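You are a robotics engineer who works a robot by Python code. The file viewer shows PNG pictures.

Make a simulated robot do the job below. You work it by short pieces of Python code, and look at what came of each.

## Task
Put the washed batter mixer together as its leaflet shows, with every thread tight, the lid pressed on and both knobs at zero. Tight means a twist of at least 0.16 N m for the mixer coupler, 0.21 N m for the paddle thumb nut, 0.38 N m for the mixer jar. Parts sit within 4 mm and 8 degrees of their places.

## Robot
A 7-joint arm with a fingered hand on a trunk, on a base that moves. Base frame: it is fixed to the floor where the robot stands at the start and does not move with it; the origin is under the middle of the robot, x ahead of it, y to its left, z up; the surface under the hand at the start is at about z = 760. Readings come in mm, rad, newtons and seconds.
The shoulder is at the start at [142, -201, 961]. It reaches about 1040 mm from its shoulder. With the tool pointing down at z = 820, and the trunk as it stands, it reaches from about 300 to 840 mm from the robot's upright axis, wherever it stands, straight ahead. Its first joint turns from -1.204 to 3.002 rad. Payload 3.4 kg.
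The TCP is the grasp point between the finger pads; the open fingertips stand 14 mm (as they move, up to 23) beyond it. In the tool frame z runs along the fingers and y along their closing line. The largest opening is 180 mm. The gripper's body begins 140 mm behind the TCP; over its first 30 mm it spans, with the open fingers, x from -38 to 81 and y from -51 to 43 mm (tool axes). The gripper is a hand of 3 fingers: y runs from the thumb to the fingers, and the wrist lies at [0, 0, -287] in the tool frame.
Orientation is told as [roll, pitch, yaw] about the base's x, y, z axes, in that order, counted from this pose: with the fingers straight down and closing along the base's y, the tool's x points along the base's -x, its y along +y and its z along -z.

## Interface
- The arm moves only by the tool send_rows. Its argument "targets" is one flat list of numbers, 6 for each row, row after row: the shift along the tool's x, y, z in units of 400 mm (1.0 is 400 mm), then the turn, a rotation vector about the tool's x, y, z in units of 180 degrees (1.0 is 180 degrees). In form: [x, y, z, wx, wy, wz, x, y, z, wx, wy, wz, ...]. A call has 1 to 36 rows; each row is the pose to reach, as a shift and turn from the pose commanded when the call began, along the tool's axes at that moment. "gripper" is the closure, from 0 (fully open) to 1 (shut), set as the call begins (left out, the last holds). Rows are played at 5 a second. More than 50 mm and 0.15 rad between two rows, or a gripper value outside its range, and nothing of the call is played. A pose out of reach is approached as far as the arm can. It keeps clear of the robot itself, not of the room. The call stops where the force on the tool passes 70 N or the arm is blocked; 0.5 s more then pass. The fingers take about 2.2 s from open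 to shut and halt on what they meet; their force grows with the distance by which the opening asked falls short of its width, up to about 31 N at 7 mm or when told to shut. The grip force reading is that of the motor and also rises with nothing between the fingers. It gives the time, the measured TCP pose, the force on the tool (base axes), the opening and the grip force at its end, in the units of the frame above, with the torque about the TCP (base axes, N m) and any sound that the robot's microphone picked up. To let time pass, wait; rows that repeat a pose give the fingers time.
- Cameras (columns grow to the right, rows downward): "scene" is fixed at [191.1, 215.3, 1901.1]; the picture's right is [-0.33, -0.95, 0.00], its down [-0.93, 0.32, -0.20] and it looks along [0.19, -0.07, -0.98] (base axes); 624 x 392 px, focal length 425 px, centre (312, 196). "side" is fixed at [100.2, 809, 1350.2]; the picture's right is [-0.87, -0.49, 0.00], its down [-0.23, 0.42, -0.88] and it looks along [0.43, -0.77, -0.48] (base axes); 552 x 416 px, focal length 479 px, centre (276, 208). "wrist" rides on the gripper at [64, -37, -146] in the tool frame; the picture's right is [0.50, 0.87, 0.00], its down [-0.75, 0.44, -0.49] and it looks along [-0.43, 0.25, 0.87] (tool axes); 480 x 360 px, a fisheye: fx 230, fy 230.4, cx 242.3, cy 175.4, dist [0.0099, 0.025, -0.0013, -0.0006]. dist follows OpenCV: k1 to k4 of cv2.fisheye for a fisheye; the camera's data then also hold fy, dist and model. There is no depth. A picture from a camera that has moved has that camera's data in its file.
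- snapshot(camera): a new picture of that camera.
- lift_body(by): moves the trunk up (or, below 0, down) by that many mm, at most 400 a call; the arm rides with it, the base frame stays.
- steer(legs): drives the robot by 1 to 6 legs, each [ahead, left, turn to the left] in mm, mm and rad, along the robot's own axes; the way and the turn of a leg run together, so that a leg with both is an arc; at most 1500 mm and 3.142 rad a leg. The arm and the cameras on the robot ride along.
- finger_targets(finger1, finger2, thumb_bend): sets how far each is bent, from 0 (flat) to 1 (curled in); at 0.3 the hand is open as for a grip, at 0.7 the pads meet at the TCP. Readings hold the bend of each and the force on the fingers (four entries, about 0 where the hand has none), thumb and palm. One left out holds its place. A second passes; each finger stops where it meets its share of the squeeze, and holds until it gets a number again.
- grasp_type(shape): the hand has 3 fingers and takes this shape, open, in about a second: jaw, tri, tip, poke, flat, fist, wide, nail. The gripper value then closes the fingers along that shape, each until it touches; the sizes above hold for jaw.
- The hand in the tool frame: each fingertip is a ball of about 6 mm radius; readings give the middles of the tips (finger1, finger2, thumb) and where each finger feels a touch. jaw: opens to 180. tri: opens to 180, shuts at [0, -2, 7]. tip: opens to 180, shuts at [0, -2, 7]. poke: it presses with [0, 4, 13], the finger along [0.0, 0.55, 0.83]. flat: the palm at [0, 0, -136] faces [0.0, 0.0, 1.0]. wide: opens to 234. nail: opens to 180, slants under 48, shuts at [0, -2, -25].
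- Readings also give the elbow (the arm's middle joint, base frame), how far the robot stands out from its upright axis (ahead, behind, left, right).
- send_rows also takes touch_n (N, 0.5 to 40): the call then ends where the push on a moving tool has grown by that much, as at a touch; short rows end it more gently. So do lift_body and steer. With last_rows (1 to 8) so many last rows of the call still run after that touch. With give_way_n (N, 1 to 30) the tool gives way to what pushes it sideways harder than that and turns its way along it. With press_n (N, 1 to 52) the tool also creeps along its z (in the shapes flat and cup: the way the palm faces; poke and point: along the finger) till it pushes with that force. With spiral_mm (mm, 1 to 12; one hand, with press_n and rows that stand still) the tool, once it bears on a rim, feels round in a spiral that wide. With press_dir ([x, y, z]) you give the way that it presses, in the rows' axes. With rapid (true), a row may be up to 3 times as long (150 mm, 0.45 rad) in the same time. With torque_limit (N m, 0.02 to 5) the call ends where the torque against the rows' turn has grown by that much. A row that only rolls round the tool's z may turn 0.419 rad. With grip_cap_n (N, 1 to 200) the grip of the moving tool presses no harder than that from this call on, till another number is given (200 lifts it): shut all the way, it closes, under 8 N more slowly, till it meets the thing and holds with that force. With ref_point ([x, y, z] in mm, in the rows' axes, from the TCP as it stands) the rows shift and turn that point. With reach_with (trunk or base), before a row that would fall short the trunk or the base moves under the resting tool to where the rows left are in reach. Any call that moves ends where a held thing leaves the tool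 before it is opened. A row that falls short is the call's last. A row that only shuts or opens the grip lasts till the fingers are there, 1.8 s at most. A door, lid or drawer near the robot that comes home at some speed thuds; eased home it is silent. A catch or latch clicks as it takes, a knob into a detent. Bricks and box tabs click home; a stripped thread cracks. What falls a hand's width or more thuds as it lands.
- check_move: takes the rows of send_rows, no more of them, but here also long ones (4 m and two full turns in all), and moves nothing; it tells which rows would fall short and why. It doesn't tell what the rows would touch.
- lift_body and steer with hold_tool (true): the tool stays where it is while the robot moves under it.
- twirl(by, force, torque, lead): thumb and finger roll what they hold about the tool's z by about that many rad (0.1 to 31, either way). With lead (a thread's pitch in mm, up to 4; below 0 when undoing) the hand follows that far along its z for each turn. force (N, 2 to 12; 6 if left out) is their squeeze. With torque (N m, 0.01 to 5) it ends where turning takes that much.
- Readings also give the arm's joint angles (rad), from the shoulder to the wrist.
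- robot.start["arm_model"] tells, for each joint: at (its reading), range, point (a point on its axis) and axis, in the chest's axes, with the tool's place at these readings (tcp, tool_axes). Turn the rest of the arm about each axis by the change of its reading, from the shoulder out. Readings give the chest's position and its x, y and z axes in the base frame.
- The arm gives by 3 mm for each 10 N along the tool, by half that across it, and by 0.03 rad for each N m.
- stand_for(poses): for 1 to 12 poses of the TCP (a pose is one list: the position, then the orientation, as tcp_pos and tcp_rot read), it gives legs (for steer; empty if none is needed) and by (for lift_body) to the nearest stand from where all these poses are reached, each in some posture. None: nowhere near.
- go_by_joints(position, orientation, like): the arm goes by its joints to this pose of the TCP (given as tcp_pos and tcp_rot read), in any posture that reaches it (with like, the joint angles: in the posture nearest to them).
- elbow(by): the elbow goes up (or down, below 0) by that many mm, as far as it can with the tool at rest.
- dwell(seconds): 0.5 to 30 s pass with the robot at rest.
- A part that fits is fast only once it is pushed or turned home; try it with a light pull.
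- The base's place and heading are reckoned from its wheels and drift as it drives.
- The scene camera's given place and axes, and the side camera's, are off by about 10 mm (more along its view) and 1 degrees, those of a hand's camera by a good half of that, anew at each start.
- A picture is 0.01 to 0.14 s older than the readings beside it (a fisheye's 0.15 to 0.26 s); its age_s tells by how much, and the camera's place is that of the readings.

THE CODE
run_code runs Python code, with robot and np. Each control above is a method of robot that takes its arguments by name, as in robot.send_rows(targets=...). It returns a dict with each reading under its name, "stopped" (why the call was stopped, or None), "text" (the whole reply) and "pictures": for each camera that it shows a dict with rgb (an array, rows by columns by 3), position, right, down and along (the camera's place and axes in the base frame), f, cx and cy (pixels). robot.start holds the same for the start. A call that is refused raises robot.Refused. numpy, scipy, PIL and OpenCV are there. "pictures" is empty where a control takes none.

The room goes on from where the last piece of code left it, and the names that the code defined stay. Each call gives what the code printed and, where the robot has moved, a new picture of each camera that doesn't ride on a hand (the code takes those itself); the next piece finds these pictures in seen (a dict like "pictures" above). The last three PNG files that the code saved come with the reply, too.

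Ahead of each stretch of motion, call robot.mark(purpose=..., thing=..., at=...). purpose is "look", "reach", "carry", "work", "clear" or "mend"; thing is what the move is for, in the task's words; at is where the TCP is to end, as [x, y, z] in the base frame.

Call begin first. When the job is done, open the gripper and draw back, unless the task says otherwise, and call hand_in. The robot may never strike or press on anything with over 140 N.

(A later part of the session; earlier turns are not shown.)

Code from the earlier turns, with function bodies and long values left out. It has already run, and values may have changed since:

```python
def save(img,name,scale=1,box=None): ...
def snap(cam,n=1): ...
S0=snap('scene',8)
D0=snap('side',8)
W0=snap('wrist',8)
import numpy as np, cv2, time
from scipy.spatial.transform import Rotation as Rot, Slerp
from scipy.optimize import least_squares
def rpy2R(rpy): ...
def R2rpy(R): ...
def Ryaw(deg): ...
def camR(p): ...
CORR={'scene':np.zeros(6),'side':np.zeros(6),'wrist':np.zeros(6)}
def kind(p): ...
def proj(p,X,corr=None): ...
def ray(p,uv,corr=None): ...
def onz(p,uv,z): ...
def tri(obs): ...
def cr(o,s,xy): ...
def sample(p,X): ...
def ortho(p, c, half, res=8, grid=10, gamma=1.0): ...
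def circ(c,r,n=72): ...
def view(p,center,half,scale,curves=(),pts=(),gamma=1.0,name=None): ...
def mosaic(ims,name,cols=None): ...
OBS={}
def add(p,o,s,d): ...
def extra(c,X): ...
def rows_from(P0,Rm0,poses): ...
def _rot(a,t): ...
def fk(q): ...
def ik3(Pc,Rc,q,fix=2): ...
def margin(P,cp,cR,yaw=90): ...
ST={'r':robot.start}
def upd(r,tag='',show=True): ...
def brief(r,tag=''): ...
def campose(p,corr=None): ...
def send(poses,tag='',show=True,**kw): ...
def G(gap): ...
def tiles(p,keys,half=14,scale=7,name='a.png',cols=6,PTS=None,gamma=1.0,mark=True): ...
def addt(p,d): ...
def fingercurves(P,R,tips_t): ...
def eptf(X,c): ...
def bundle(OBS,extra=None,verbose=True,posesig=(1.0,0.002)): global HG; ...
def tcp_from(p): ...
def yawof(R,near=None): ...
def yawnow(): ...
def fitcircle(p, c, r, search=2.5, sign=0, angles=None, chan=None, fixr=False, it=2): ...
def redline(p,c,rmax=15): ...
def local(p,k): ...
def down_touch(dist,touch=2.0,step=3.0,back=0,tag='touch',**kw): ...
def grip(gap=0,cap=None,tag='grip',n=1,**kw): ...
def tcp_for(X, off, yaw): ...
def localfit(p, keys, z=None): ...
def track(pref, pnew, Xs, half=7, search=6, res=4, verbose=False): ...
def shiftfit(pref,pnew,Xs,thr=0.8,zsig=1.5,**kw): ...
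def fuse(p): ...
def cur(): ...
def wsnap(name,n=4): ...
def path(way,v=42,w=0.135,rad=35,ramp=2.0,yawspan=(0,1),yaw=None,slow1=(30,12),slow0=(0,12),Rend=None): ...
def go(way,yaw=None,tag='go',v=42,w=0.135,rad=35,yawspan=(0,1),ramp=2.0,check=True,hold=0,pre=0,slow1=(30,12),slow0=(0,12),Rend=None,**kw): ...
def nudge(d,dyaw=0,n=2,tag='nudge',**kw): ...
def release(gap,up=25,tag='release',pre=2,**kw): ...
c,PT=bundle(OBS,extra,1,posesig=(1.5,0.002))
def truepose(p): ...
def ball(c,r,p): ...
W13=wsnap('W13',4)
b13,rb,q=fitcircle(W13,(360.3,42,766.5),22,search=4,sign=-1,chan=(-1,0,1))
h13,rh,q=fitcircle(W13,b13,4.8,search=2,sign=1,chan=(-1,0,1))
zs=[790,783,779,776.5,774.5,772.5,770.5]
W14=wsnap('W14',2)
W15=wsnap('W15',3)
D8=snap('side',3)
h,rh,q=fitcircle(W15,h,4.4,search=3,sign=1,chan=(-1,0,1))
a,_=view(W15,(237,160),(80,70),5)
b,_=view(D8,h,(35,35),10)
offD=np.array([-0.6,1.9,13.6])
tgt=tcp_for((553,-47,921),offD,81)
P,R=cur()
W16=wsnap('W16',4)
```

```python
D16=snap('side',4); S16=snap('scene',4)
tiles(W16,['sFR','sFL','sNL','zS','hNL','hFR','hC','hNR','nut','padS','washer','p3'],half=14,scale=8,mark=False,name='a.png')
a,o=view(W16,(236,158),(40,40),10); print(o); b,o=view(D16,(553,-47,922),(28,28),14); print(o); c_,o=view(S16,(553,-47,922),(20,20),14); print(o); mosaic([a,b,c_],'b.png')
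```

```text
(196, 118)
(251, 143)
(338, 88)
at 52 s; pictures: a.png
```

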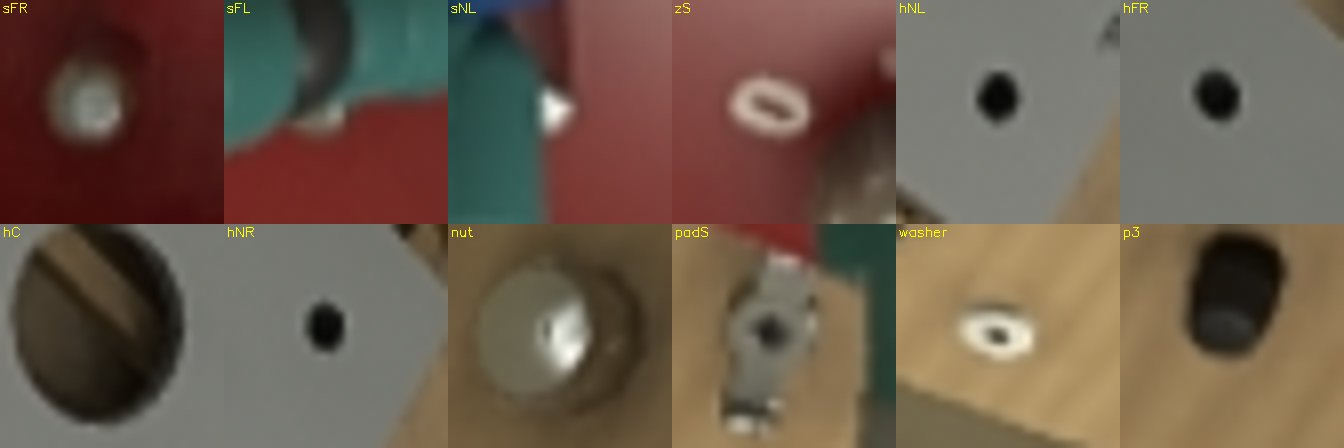

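View /workdir/runs/start0/b.png

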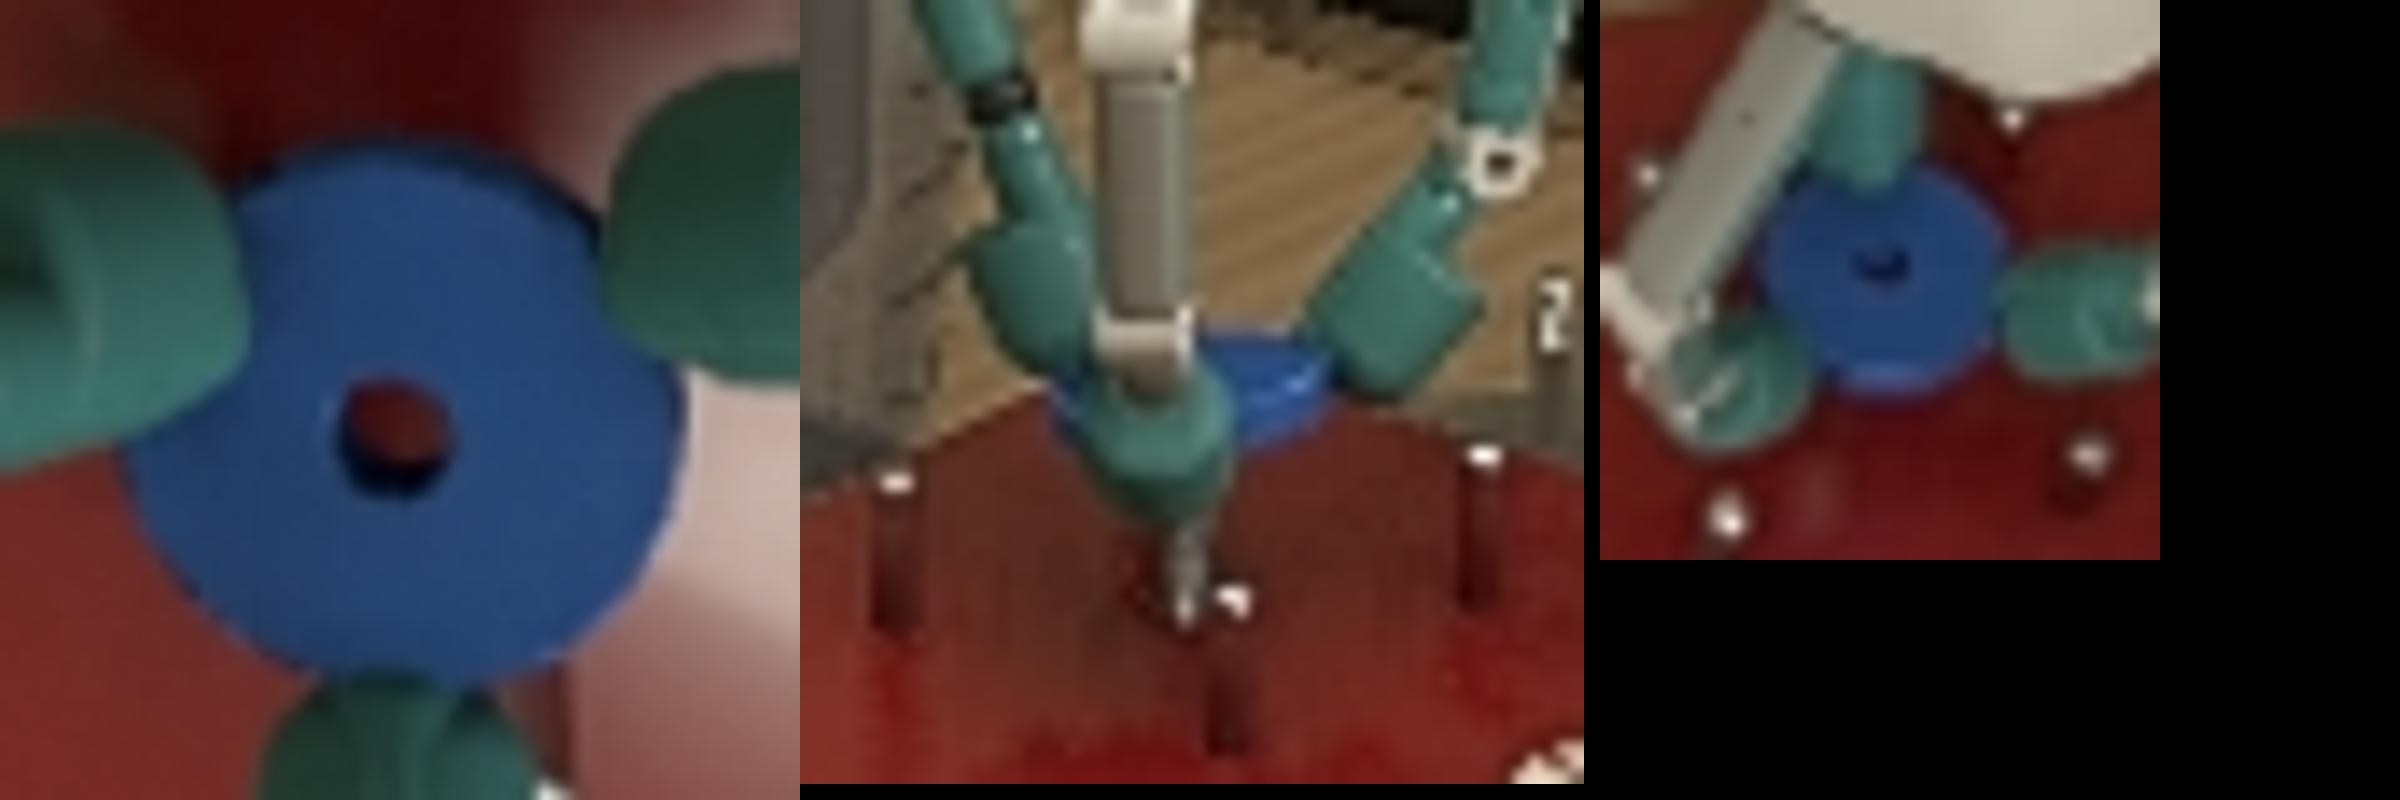

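```python
addt(W16,dict(sFR=(87,102),zS=(770,106),hNL=(998,97),hFR=(1218,96),hC=(98,319),hNR=(325,327),padS=(770,331),washer=(996,335),p3=(1226,329)))
OBS['nut']=[o for o in OBS['nut'] if o[0] is not W0 and o[0] is not D0]; addt(W16,dict(nut=(532,332)))
OBS['nut'].append((D0,cr((200,110),6,(142,533)))); OBS['nut'].append((S0,cr((0,0),2.5,(871,158))))
c,PT=bundle(OBS,extra,1,posesig=(1.2,0.002)); CORR.update(c)
d,e=localfit(W16,['sFR','zS']); print(d,e); mot=local(W16,'motor')+d; ctr=np.mean([local(W16,k) for k in ('sFL','sFR','sNL','sNR')],0)+d; print('motor',mot,'stud centre',ctr)
def discfit(p,top,bot,hole,c0,Rr=22,th=6,rh=4.5,extra=None):
    def pose(x):
        n=Rot.from_rotvec([x[3],x[4],0]).as_matrix(); return x[:3],n
    def res(x):
        c,M=pose(x); n=M[:,2]; r=[]
        for pts,rad,dz in ((top,Rr,0),(bot,Rr,-th),(hole,rh,0)):
            for uv in pts:
                t,dd=ray(p,uv); X=t+dd*(((c+n*dz)-t)@n)/(dd@n); r.append((np.linalg.norm(X-c-n*dz)-rad)/0.25)
        if extra: r+=list(extra(c,n))
        return np.array(r)
    s=least_squares(res,np.r_[c0,0,0],loss='soft_l1'); c,M=pose(s.x); return c,M[:,2],s.fun
o=(196,118)
top=[cr(o,10,x) for x in ((120,455),(140,530),(190,600),(260,660),(520,665),(600,615),(660,530),(684,430),(300,178),(380,160),(470,175),(560,235))]
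bot=[cr(o,10,x) for x in ((380,138),(460,145),(540,185),(590,225))]
hole=[cr(o,10,x) for x in ((335,437),(455,437),(395,374),(395,501))]
P,R=W16['tcp'],W16['Rt']
for Rr in (21.5,22):
    cD,nD,f=discfit(W16,top,bot,hole,P+R@[0,0,10],Rr=Rr,rh=4.4)
    print(Rr,cD,(cD-P)@R,nD,nD@R,np.degrees(np.arccos(nD[2])),f)
ex=lambda c,n:[((P+R@[0.5,-21.5,12.5]-c)@n)/0.7,((P+R@[18.4,9,6.7]-c)@n)/0.7,((P+R@[-19.9,11.8,6.4]-c)@n)/0.7]
cD,nD,f=discfit(W16,top,bot,hole,P+R@[0,0,10],Rr=21.7,rh=4.4,extra=ex); print(cD,(cD-P)@R,nD,np.degrees(np.arccos(nD[2])),f)
print('need',ctr-(cD-6*nD))
```

```text
cost 87.19817890291036
scene [-0.53  1.92  5.26] [0.28 0.65 0.49]
side [-0.98 -2.3   4.56] [ 0.23  0.67 -0.53]
wrist [ 4.8  -0.64 -1.31] [ 0.04  0.03 -0.03]
wrist sd [0.32 1.94 3.35] [0.09 0.1  0.12] ep [-0.55 -4.47] -0.08588920605489075
scene n 22 rms 0.31 worst p4 0.87 
side n 28 rms 0.30 worst jshaft 0.73 
W1 n 17 rms 0.37 worst padL 0.70 [ 0.02 -3.39 -2.22  0.08  0.15  0.01]
W2 n 8 rms 0.28 worst p3 0.54 [-1.15  1.72  0.61 -0.06  0.04 -0.04]
W0 n 24 rms 0.32 worst jshaft 0.85 [ 0.04 -0.01  0.42 -0.07 -0.06 -0.03]
W6 n 17 rms 0.24 worst brass 0.67 [ 1.27  0.75  0.98 -0.04 -0.07 -0.05]
W11 n 12 rms 0.23 worst p3 0.48 [-0.41  0.42  0.05  0.07 -0.02  0.05]
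W16 n 10 rms 0.21 worst nut 0.33 [ 1.85 -0.29 -0.12 -0.04 -0.15  0.03]
W3 n 4 rms 0.22 worst p4 0.36 [-1.33 -0.32 -0.24  0.03  0.1  -0.12]
knobA [501.5  272.16 778.69]; knobB [462.47 186.55 778.9 ]; blue [360.77  41.75 767.09]; sFL [591.05 -19.79 909.45]; sFR [580.54 -84.76 909.4 ]; sNL [525.88  -9.56 909.37]; sNR [515.67 -74.49 909.48]; motor [553.14 -47.24 905.24]; kS [451.67  11.27 895.85]; kT [438.29 -71.2  896.29]; zS [478.21   7.21 884.8 ]; zT [465.17 -75.15 884.88]; cap [659.85 124.43 783.48]; brass [693.3  339.16 770.7 ]; washer [569.22 394.75 764.84]; padL [621.41 308.4  768.08]; padS [519.82 159.   768.15]; p1 [743.5  251.68 783.77]; p2 [698.37 183.25 783.86]; p3 [582.09 193.94 783.61]; p4 [472.15 420.33 784.71]; hFR [ 430.13 -249.48  784.23]; hNR [ 364.9  -243.73  784.22]; hNL [ 370.65 -178.69  783.95]; hC [ 400.18 -214.15  783.75]; nut [ 748.84 -110.51  774.88]; jshaft [ 587.22 -259.93  854.28]; lid [ 585.04 -437.75  792.05]
[-0.05  0.    0.07] [-0.05  0.04  0.07 -0.06]
motor [555.01 -47.55 905.2 ] stud centre [555.14 -47.45 909.38]
21.5 [554.33 -46.57 924.54] [-1.45  0.39  9.76] [ 0.07 -0.06  1.  ] [ 0.05 -0.08 -1.  ] 5.645150071823977 [-0.88 -0.   -0.41  1.59 -0.99 -0.15  0.18  1.64 -0.46  0.86 -0.34 -4.63  1.7   1.63 -0.9  -1.55  0.47  0.83  3.24  2.78]
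22 [553.84 -44.93 921.04] [-2.99  1.13 13.26] [ 0.08 -0.06  1.  ] [ 0.05 -0.08 -1.  ] 5.547909241439272 [-0.98 -0.03 -0.39  1.71 -0.98 -0.16  0.15  1.66 -0.54  0.86 -0.33 -4.71  1.76  1.73 -0.86 -1.55  0.81  1.31  3.72  3.27]
[554.73 -46.74 925.41] [-1.35 -0.03  8.89] [ 0.15 -0.02  0.99] 8.616292945057848 [-1.46  0.08 -0.09  1.64 -3.14 -2.19 -0.9   1.84 -1.91  0.28  0.1  -3.34  0.8   1.1  -1.16 -1.82 -0.78  2.33  3.86  2.25 -0.51  1.1   1.04]
need [  1.31  -0.85 -10.1 ]
at 52 s; pictures: none, as the robot has not moved
```

```python
o=(338,88)
su={'sFR':(2012,122),'sNR':(2089,457),'sNL':(1729,520),'sFL':(1648,177)}
off=np.mean([cr(o,14,(v[0]-1600,v[1]))-proj(S16,local(W16,k)+d) for k,v in su.items()],0); print('scene px offset',off)
for xy in ((1885,262),(1882,275)):
    X=tri([(S16,cr(o,14,(xy[0]-1600,xy[1]))-off),(W16,cr((196,118),10,(395,437.5)))]); print(X,(X-P)@R,proj(S16,X)-cr(o,14,(xy[0]-1600,xy[1]))+off)
ims=[]
def disc(c,n,r,dz=0):
    a=np.cross(n,[0,1,0.]); a/=np.linalg.norm(a); b=np.cross(n,a); th=np.linspace(0,2*np.pi,60); return c+n*dz+r*(np.outer(np.cos(th),a)+np.outer(np.sin(th),b))
for cc,nn in (((554.33,-46.57,924.54),(0.1,-0.05,0.99)),):
    cc=np.array(cc); nn=np.array(nn)/np.linalg.norm(nn)
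    cv=[disc(cc,nn,21.5),disc(cc,nn,21.5,-6),disc(cc,nn,4.6)]
    a,_=view(W16,(236,158),(36,36),10,curves=cv); 
    sh=-W16['D'][:3]
    b,_=view(D16,(553,-47,922),(24,24),15,curves=[x+sh for x in cv]); c_,_=view(S16,(553,-47,922),(18,18),20,curves=[x+sh for x in cv]); mosaic([a,b,c_],'a.png')
```

```text
scene px offset [0.17 1.09]
[555.19 -49.1  929.82] [ 0.9  -0.86  4.47] [0.46 0.34]
[554.77 -47.96 927.31] [-0.15 -0.26  6.99] [0.19 0.14]
at 52 s; pictures: none, as the robot has not moved
```

View /workdir/runs/start0/a.png

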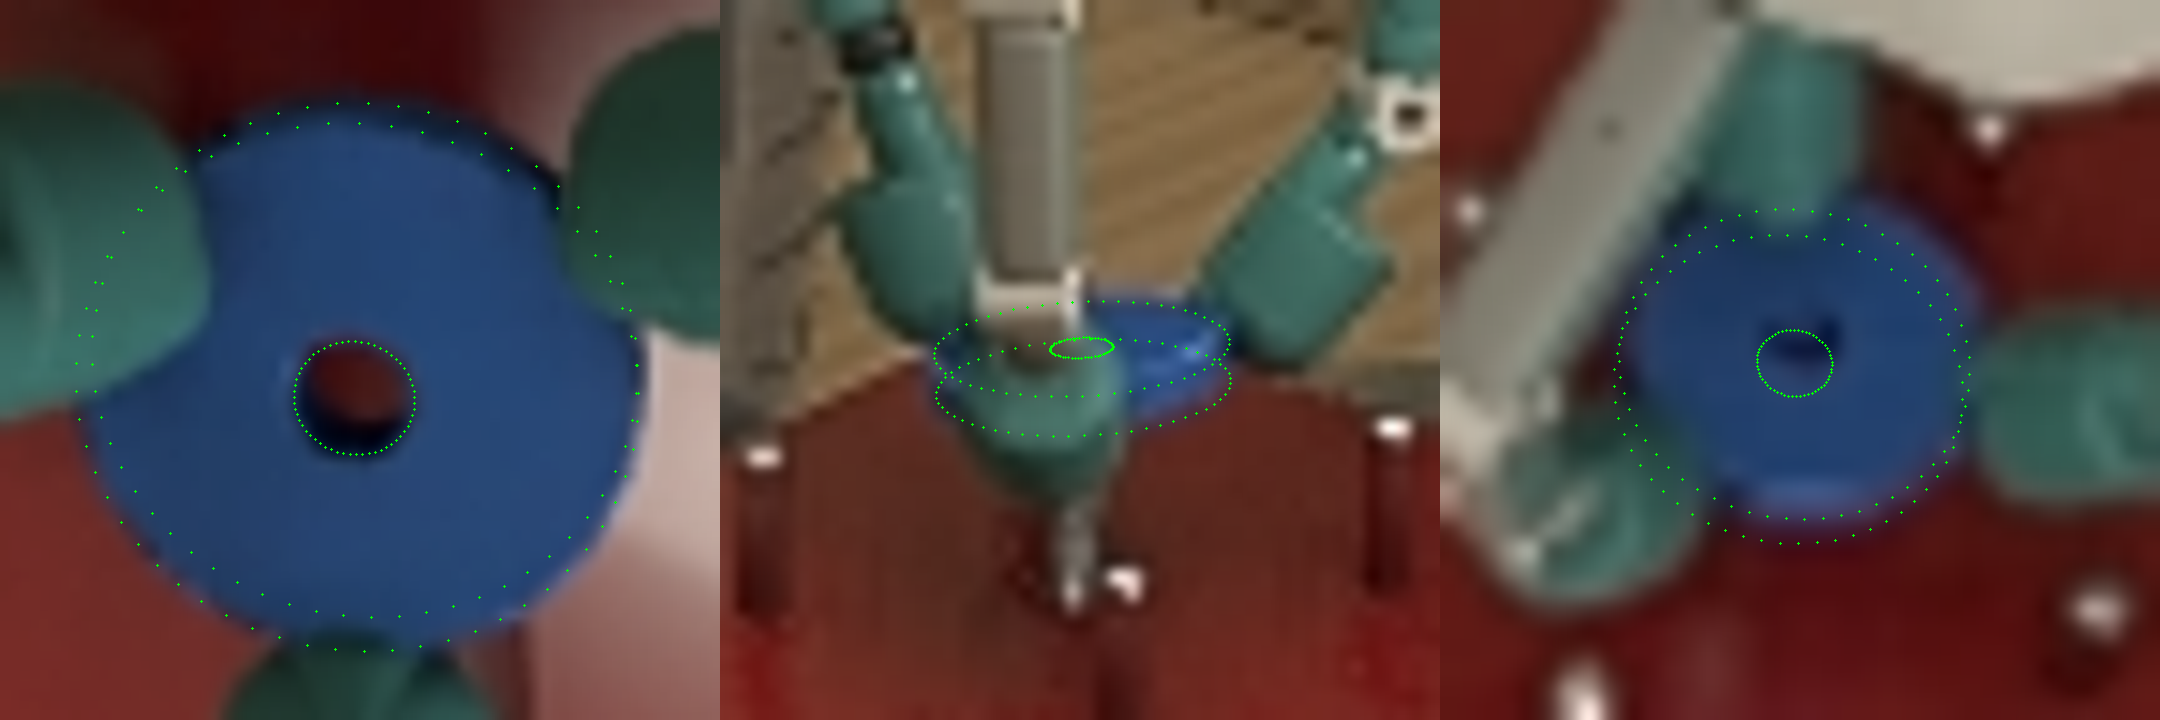

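```python
P,R=cur()
nD=np.array([0.14,-0.035,0.99]); nD/=np.linalg.norm(nD)
hb=np.array([554.8,-47.5,926.5])-6*nD; hb_t=(hb-P)@R; n_t=nD@R
ax=np.cross(nD,[0,0,1.]); Rl=Rot.from_rotvec(ax/np.linalg.norm(ax)*np.arcsin(np.linalg.norm(ax))).as_matrix()@R
tgt=np.array([555.1,-47.5,909.5])-Rl@hb_t; print(hb_t,tgt,np.degrees(R2rpy(Rl)))
ps=[]
for f in (0.12,0.38,0.65,0.9,1):
    Ri=Rot.from_rotvec(Rot.from_matrix(Rl@R.T).as_rotvec()*f).as_matrix()@R; ps.append((hb+(np.array([555.1,-47.5,909.5])-hb)*f-Ri@hb_t,Ri))
r=send(ps,'level')
W17=wsnap('W17',4); D17=snap('side',4)
zb=884.8
F16=[local(W16,'sFR'),local(W16,'zS'),local(W16,'hNL'),local(W16,'hFR'),onz(W16,cr((60,20),4,(1006,735)),zb),onz(W16,cr((60,20),4,(1039,761)),zb),onz(W16,cr((60,20),4,(1151,489)),zb),onz(W16,cr((60,20),4,(1203,491)),zb)]
d17=shiftfit(W16,W17,F16,zsig=2)
P,R=W17['tcp'],W17['Rt']; m17=np.array([555.1,-47.5,905.2])+d17
print('hole',P+R@hb_t,'shaft',m17)
a,o=view(W17,(236,158),(36,36),10,pts=[m17],curves=[circ(P+R@hb_t+[0,0,6],4.6,24)]); b,_=view(D17,(553,-47,910),(24,24),15); mosaic([a,b],'c.png')
```

```text
[-0.68  0.64 13.74] [553.7  -47.81 923.19] [-8.26  0.66 81.11]
[level] t=53.1 P=[554.7 -48.8 931.6] rpy=[-1.43  0.11 81.07] F=[ 0.3  0.  -0.3] T=[0.02, -0.01, -0.02] gap=14.3 ff=12.3 stop=stopped in row 3: the held thing left the tool; the commanded pose is now the measured one
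     tips [[3.9, 2.5, 2.8], [-4.7, 2.2, 3.0], [0.6, -5.4, 4.1]] ffs [0.0, 0.1, 0.1, 0.0, 0.1, 0.1] q [ 1.95  0.95 -1.46  1.66 -1.47  1.8   0.89]
     >> joints allow a turn about the tool's z of: [2.094, -3.84] | stopped in row 3: the held thing left the tool; the commanded pose is now the measured one
W17 tcp [554.47 -48.79 931.77] rpy [-1.22 -0.02 81.11]
shift [-1.89  0.34  1.97] used [0, 1, 2, 3, 4, 6, 7] err [0.95 0.24 1.26 1.04 0.1  0.06 0.21]
hole [554.23 -48.06 918.02] shaft [553.21 -47.16 907.17]
at 54 s; pictures: scene, side, c.png
```

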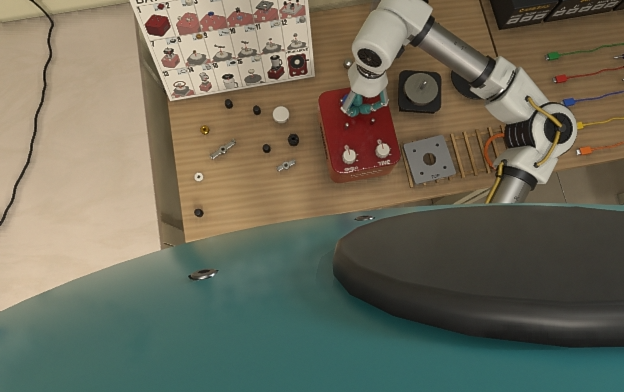

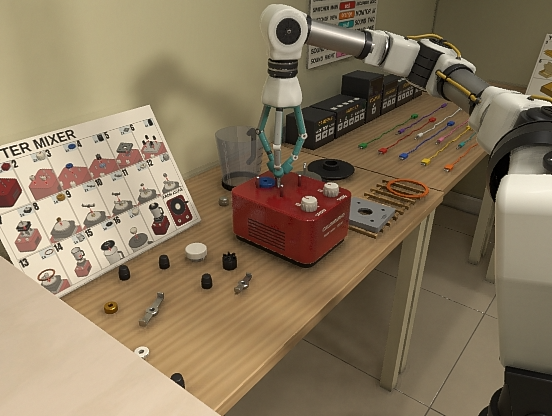

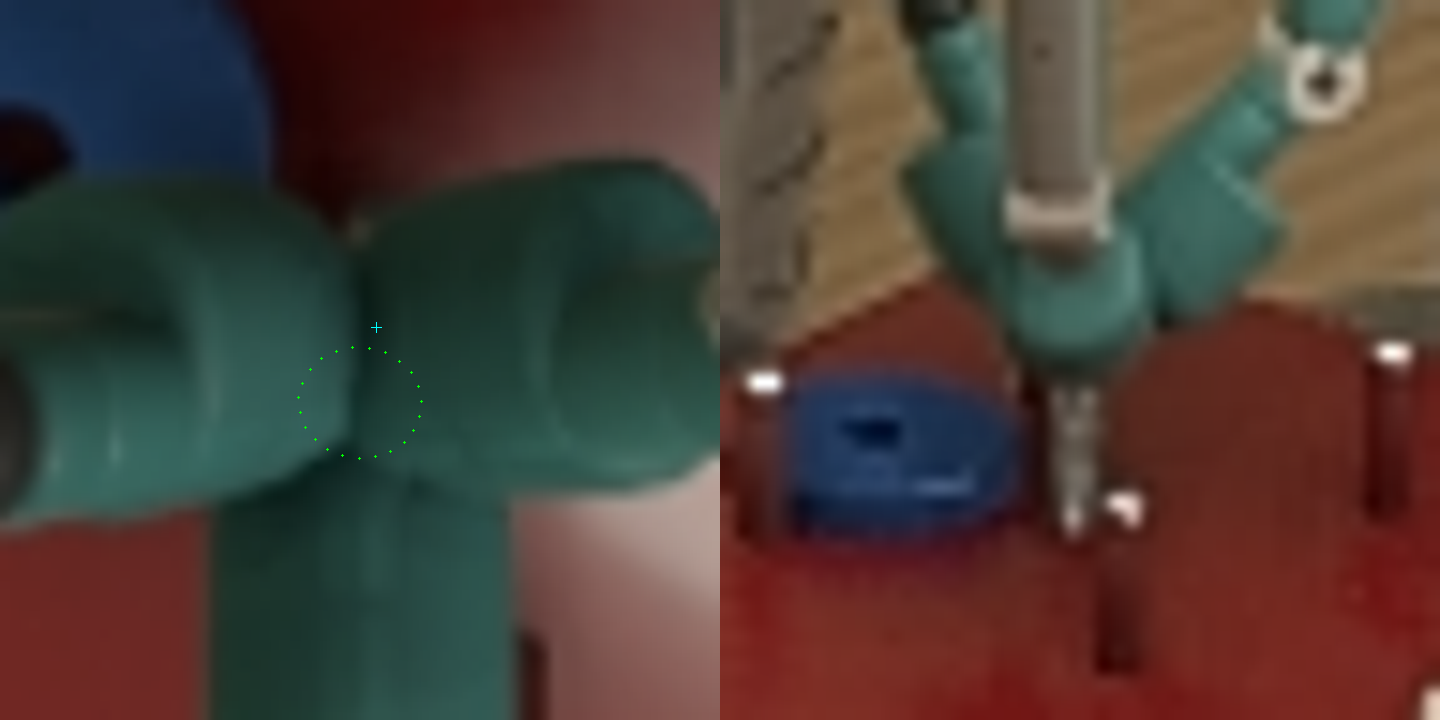

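```python
print(ST['r']['text'])
W17b=wsnap('W17b',4); D17=snap('side',4); S17=snap('scene',4)
view(W17b,(220,130),(130,110),5,name='a.png')
b,o=view(D17,(580,-50,890),(40,30),10); print(o); c_,o=view(S17,(580,-50,890),(30,30),10); print(o); mosaic([b,c_],'b.png')
```

```text
t: 53.1
tcp_pos: [554.7, -48.8, 931.6]
tcp_rot: [-0.025, 0.002, 1.415]
force: [0.3, 0.0, -0.3]
wrist_torque: [0.02, -0.01, -0.02]
finger_gap: 14.3
finger_force: 12.3
shape: jaw
bend: [0.71, 0.71, 0.68]
finger forces: [0.0, 0.1, 0.1, 0.0, 0.1, 0.1]
fingertips: [[3.9, 2.5, 2.8], [-4.7, 2.2, 3.0], [0.6, -5.4, 4.1]]
joint angles: [1.951, 0.949, -1.457, 1.663, -1.466, 1.803, 0.885]
elbow: [310.0, -297.6, 1132.5]
joints allow a turn about the tool's z of: [2.094, -3.84]
trunk travel left (down, up): [-195.0, 348.0]
robot x, y, heading: [-13.7, 192.7, 0.004]
stands out: [660.0, 269.0, 266.0, 576.0]
chest position: [50.2, 191.7, 1088.3]
chest axes: [[0.9791, 0.0004, -0.2035], [0.0006, 1.0, 0.0048], [0.2035, -0.0048, 0.9791]]
stopped in row 3: the held thing left the tool; the commanded pose is now the measured one
W17b tcp [554.54 -48.77 931.74] rpy [-1.2  -0.01 81.1 ]
a.png origin (90, 20) scale 5
(229, 151)
(324, 74)
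at 54 s; pictures: a.png, b.png
```

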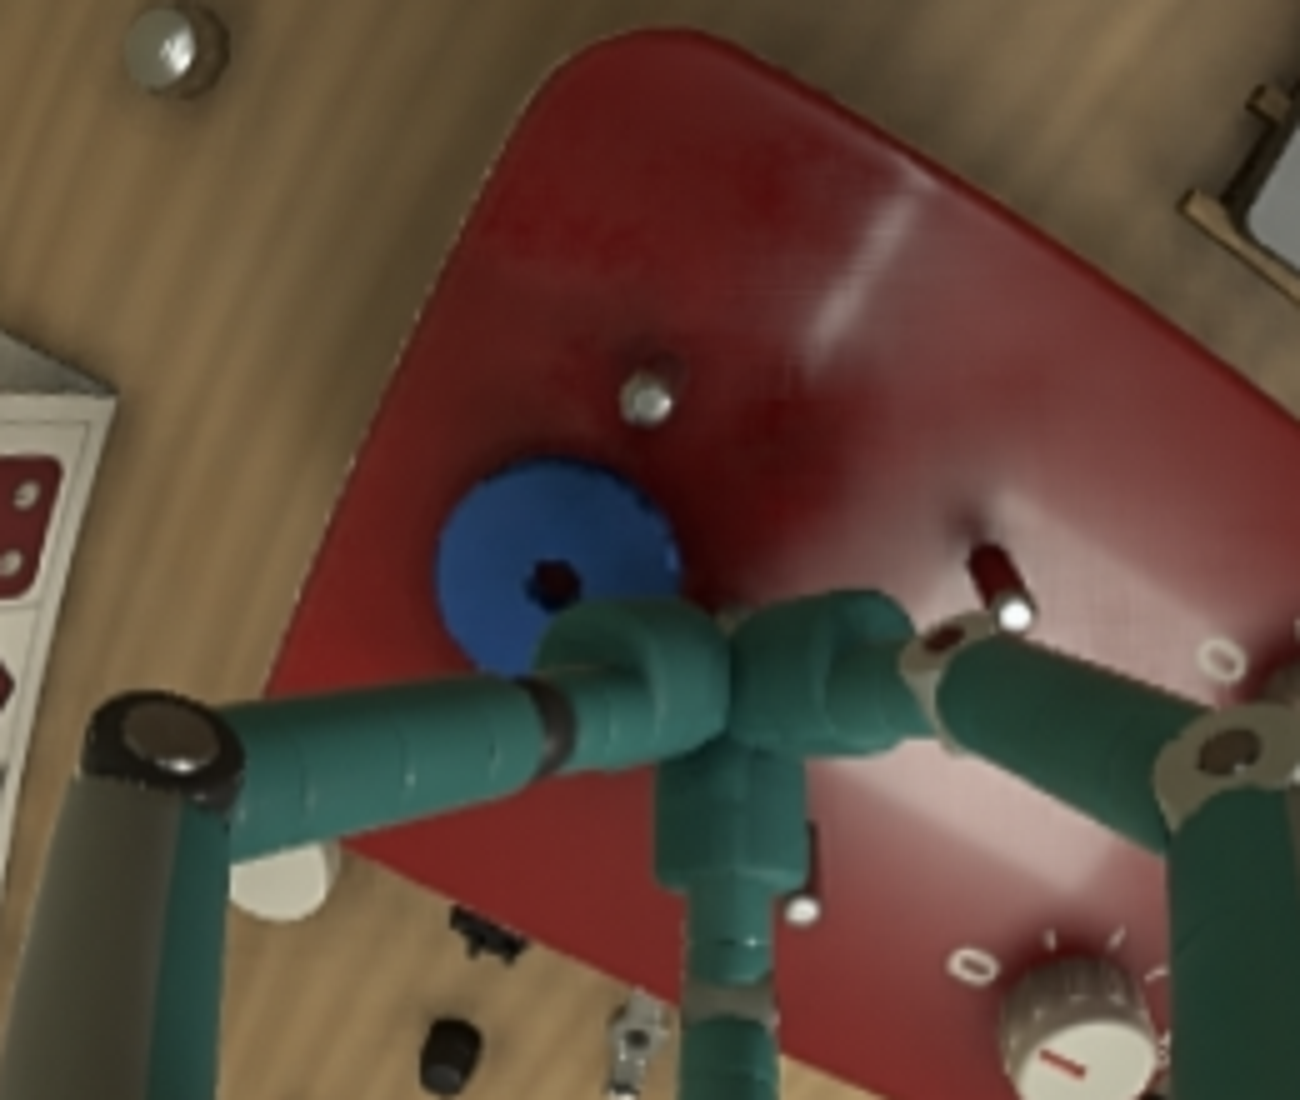

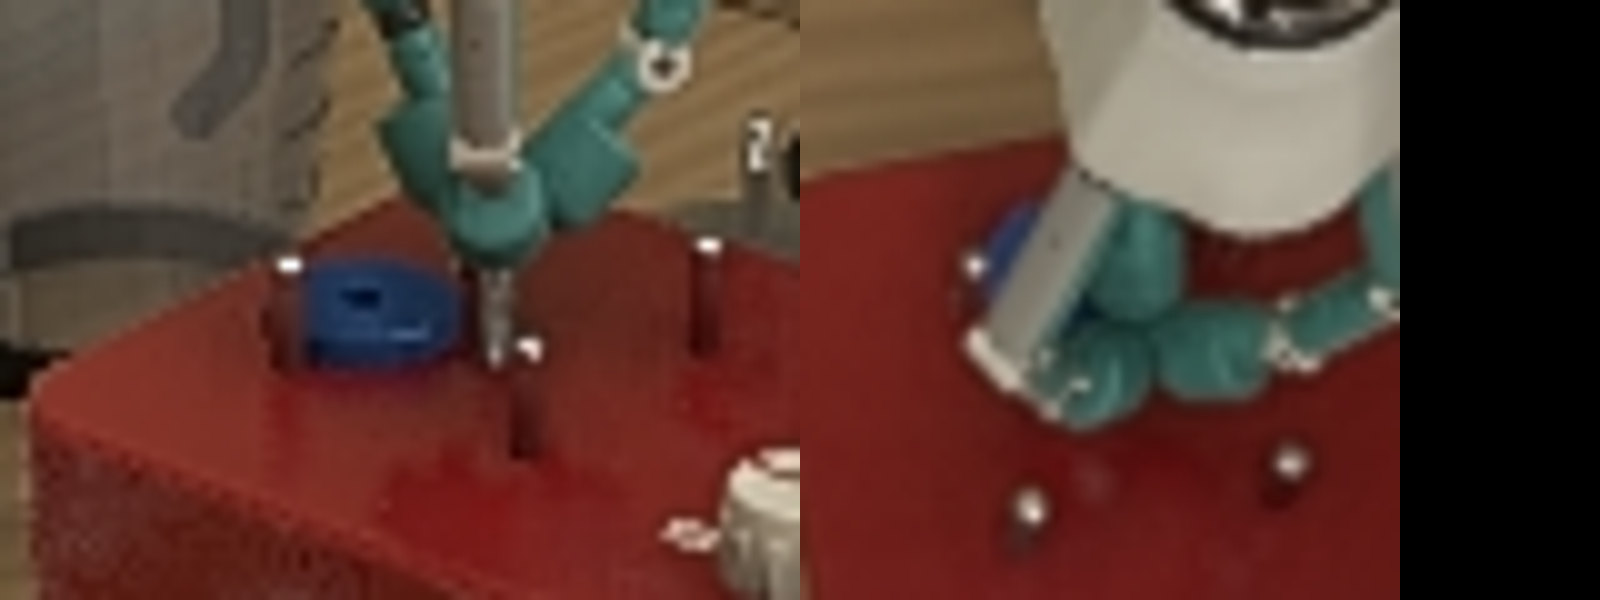

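```python
d17=shiftfit(W16,W17b,F16,zsig=2)
zb17=884.8+d17[2]
for z in (5,6,7):
    X=onz(W17b,cr((90,20),5,(554,586)),zb17+z)
    h,rh,q=fitcircle(W17b,X,4.4,search=2,sign=1,chan=(-1,0,1),angles=range(0,360,5))
    b,rb,q2=fitcircle(W17b,X,21.6,search=2.5,sign=-1,chan=(-1,0,1),angles=list(range(-40,40,4))); print(z,h,rh,q,b,rb,q2)
print('tri',tri([(W17b,cr((90,20),5,(554,586))),(D17,cr((229,151),10,(364,297)))]))
bl=h.copy(); bl[2]=zb17+6
for k in ('sFL','sFR','sNL','sNR','motor'):
    v=local(W16,k)+d17-bl; print(k,np.hypot(*v[:2]).round(1),np.degrees(np.arctan2(v[1],v[0])).round(0))
# thickness from the pictures on the table
a=ortho(W14,(361.04,42.55,766),30,res=10,gamma=0.6); b=ortho(D0,PT['blue'],35,res=8.6,gamma=0.7); c_=ortho(W17b,bl,45,res=6.6,gamma=0.7); mosaic([a,b,c_],'a.png')
t,_=campose(D0)[1],0; v=PT['blue']-t; print('side view slope',np.hypot(*v[:2])/-v[2])
```

```text
shift [-0.73  0.25  0.22] used [0, 1, 2, 3, 4, 6, 7] err [0.37 0.31 0.44 0.26 0.03 0.22 0.09]
5 [587.4  -45.13 890.02] 3.538966955967772 (43, 72, 0.29) [586.55 -44.34 890.02] 22.887091223348484 (20, 20, 0.08)
6 [587.29 -45.53 891.02] 3.547596971244292 (45, 72, 0.27) [587.04 -44.66 891.02] 22.22490182906003 (20, 20, 0.09)
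7 [587.27 -45.96 892.02] 3.4901698661155813 (43, 72, 0.28) [587.1  -45.04 892.02] 21.98635129849835 (20, 20, 0.09)
tri [587.17 -44.81 892.01]
sFL 26.6 79.0
sFR 39.2 -98.0
sNL 70.3 149.0
sNR 76.0 -158.0
motor 33.0 -178.0
side view slope 1.375052472192159
at 54 s; pictures: a.png
```

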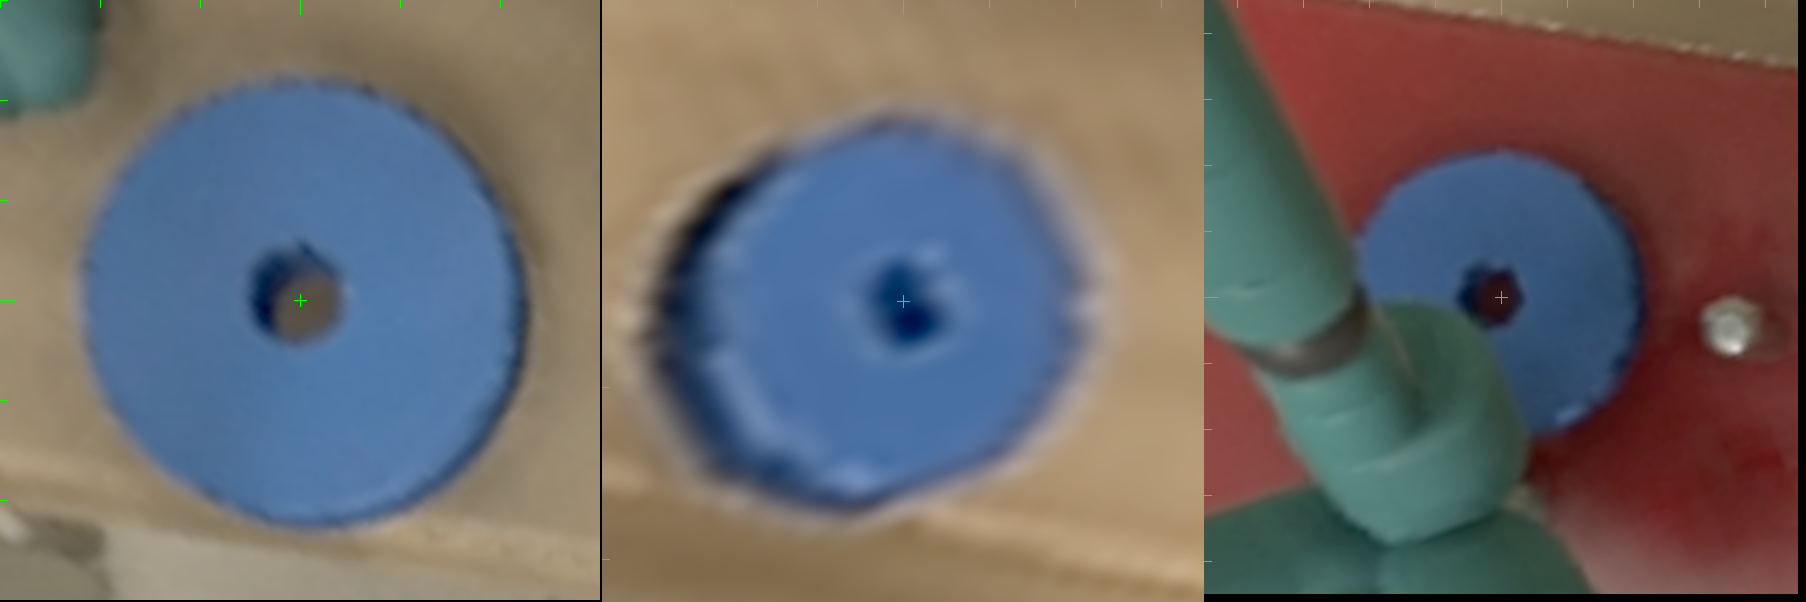

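```python
robot.mark(purpose='mend',thing='blue disc',at=[587,-45,900])
r=go([(586.9,-44.9,938)],yaw=84,v=20,slow1=(0,12),gripper=G(100),tag='over disc')
r=upd(robot.grasp_type(shape='nail'),'nail')
P,R=cur()
r=go([(586.9,-44.9,926)],v=8,gripper=G(50),hold=3,tag='nail 50')
W18=wsnap('W18',4); D18=snap('side',4)
a,_=view(W18,(237,150),(90,90),5); b,o=view(D18,(587,-45,920),(45,45),10); mosaic([a,b],'a.png')
```

```text
[over disc] t=55.0 P=[586.5 -45.1 938.2] rpy=[-0.23  0.17 84.  ] F=[ 0.   0.  -0.4] T=[-0.01, 0.0, 0.02] gap=100.1 ff=0.1 stop=None
     tips [[49.5, 28.5, 8.3], [-49.0, 27.4, 7.2], [0.6, -55.5, 8.1]] ffs [0.0, 0.1, 0.0, 0.0, 0.0, 0.0] q [ 1.95  0.87 -1.46  1.52 -1.48  1.82  0.77]
     >> joints allow a turn about the tool's z of: [2.269, -3.665]
[nail] t=55.9 P=[586.5 -44.7 937.7] rpy=[-0.11  0.17 84.  ] F=[ 0.4 -0.2  0. ] T=[0.02, -0.02, 0.02] gap=178.9 ff=0.1 stop=None
     tips [[82.7, 48.2, 6.7], [-82.9, 47.7, 7.3], [-0.1, -96.0, 7.0]] ffs [0.0, 0.1, 0.0, 0.0, 0.0, 0.1] q [ 1.95  0.87 -1.46  1.52 -1.48  1.83  0.77]
[nail 50] t=58.0 P=[587.7 -46.3 925.4] rpy=[-0.11  0.17 84.  ] F=[ 0.4 -0.1  0.5] T=[-0.01, -0.01, 0.02] gap=52.4 ff=5.3 stop=None
     tips [[28.4, 16.4, -19.2], [-28.5, 16.6, -15.5], [0.1, -32.5, -19.8]] ffs [0.1, 0.1, 0.0, 0.1, 0.1, 0.0] q [ 1.93  0.88 -1.46  1.53 -1.49  1.81  0.77]
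     >> mean force: [0.07, -0.26, 0.22] | joints allow a turn about the tool's z of: [2.269, -3.665]
W18 tcp [587.24 -45.75 925.74] rpy [-0.09  0.2  83.93]
at 58 s; pictures: scene, side, a.png
```

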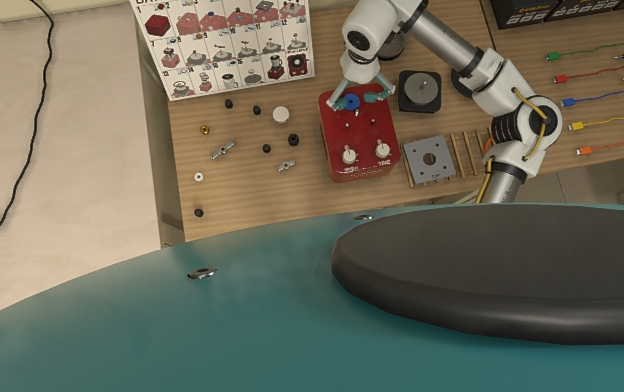

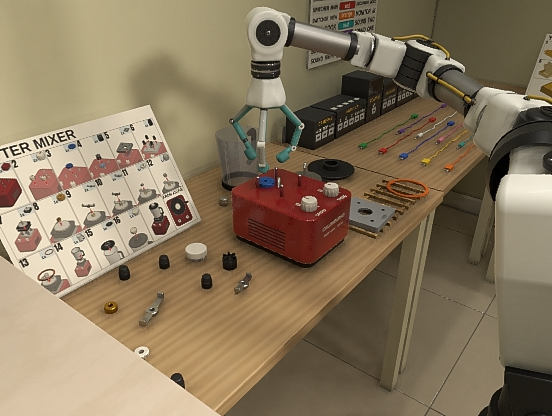

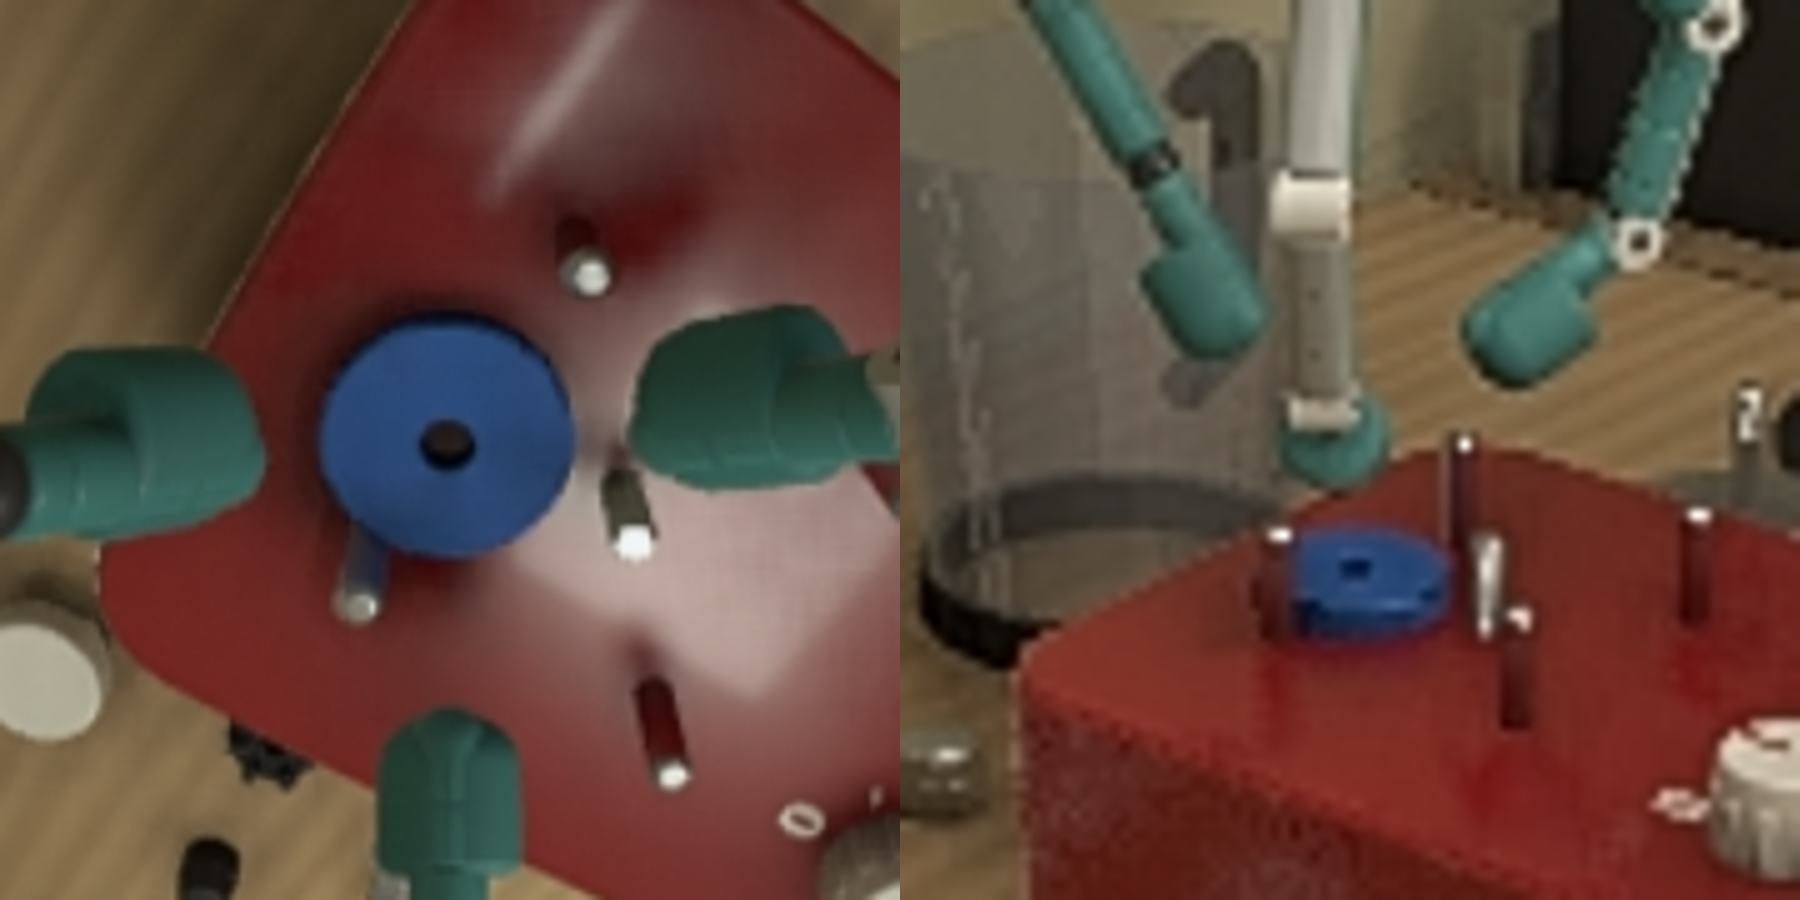

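```python
print(robot.check_move(targets=[0.]*6)['text'])
d18=shiftfit(W16,W18,F16,zsig=2)
zb18=884.8+d18[2]
b18,rb,q=fitcircle(W18,(587,-45,zb18+5.5),22,search=2.5,sign=-1,chan=(-1,0,1)); print(b18,rb,q)
h18,rh,q=fitcircle(W18,(587,-45,zb18+6),4.4,search=2,sign=1,chan=(-1,0,1)); print(h18,rh,q)
print('motor',local(W16,'motor')+d18)
xy=(h18[:2]+b18[:2])/2
zs=[918,908,898,891,886,882,879,876,873,870,867,864]
r=send([(np.array([xy[0],xy[1],z]),Ryaw(84)) for z in zs],'touch',touch_n=2.5)
W19=wsnap('W19',3); D19=snap('side',4)
a,_=view(W19,(237,170),(80,80),5); b,o=view(D19,(587,-45,900),(40,40),10); mosaic([a,b],'a.png')
```

```text
every row is in reach
fingertips at the last pose, as now bent (base frame): [[567.0, -71.0, 944.0], [574.0, -15.0, 942.0], [619.0, -49.0, 947.0]]
shift [-0.52  0.12  0.91] used [0, 1, 2, 3, 4, 5] err [0.33 0.05 0.5  0.44 0.23 0.11]
[587.15 -44.85 891.21] 21.955665910083408 (62, 72, 0.18)
[586.97 -44.88 891.71] 4.358362564791095 (71, 72, 0.09)
motor [554.54 -47.43 906.03]
[touch] t=61.6 P=[587.  -44.2 870.4] rpy=[-0.23 -0.34 84.05] F=[0.  0.7 1.3] T=[-0.02, -0.09, 0.02] gap=49.7 ff=0.0 stop=stopped in row 12: the force on the tool changed by as much as was asked; the commanded pose now lies on the row's line, as far along as the tool got
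     tips [[28.5, 16.2, -22.2], [-26.8, 15.9, -22.0], [0.1, -30.9, -22.4]] ffs [0.0, 0.0, 0.0, 0.0, 1.8, 0.0] q [ 1.84  0.9  -1.48  1.57 -1.53  1.71  0.78]
     >> touch: [-, -, [0.8, -30.6, -15.2]] | joints allow a turn about the tool's z of: [2.269, -3.665] | stopped in row 12: the force on the tool changed by as much as was asked; the commanded pose now lies on the row's line, as far along as the tool got
W19 tcp [586.97 -44.25 870.22] rpy [-0.29 -0.25 84.08]
at 62 s; pictures: scene, side, a.png
```

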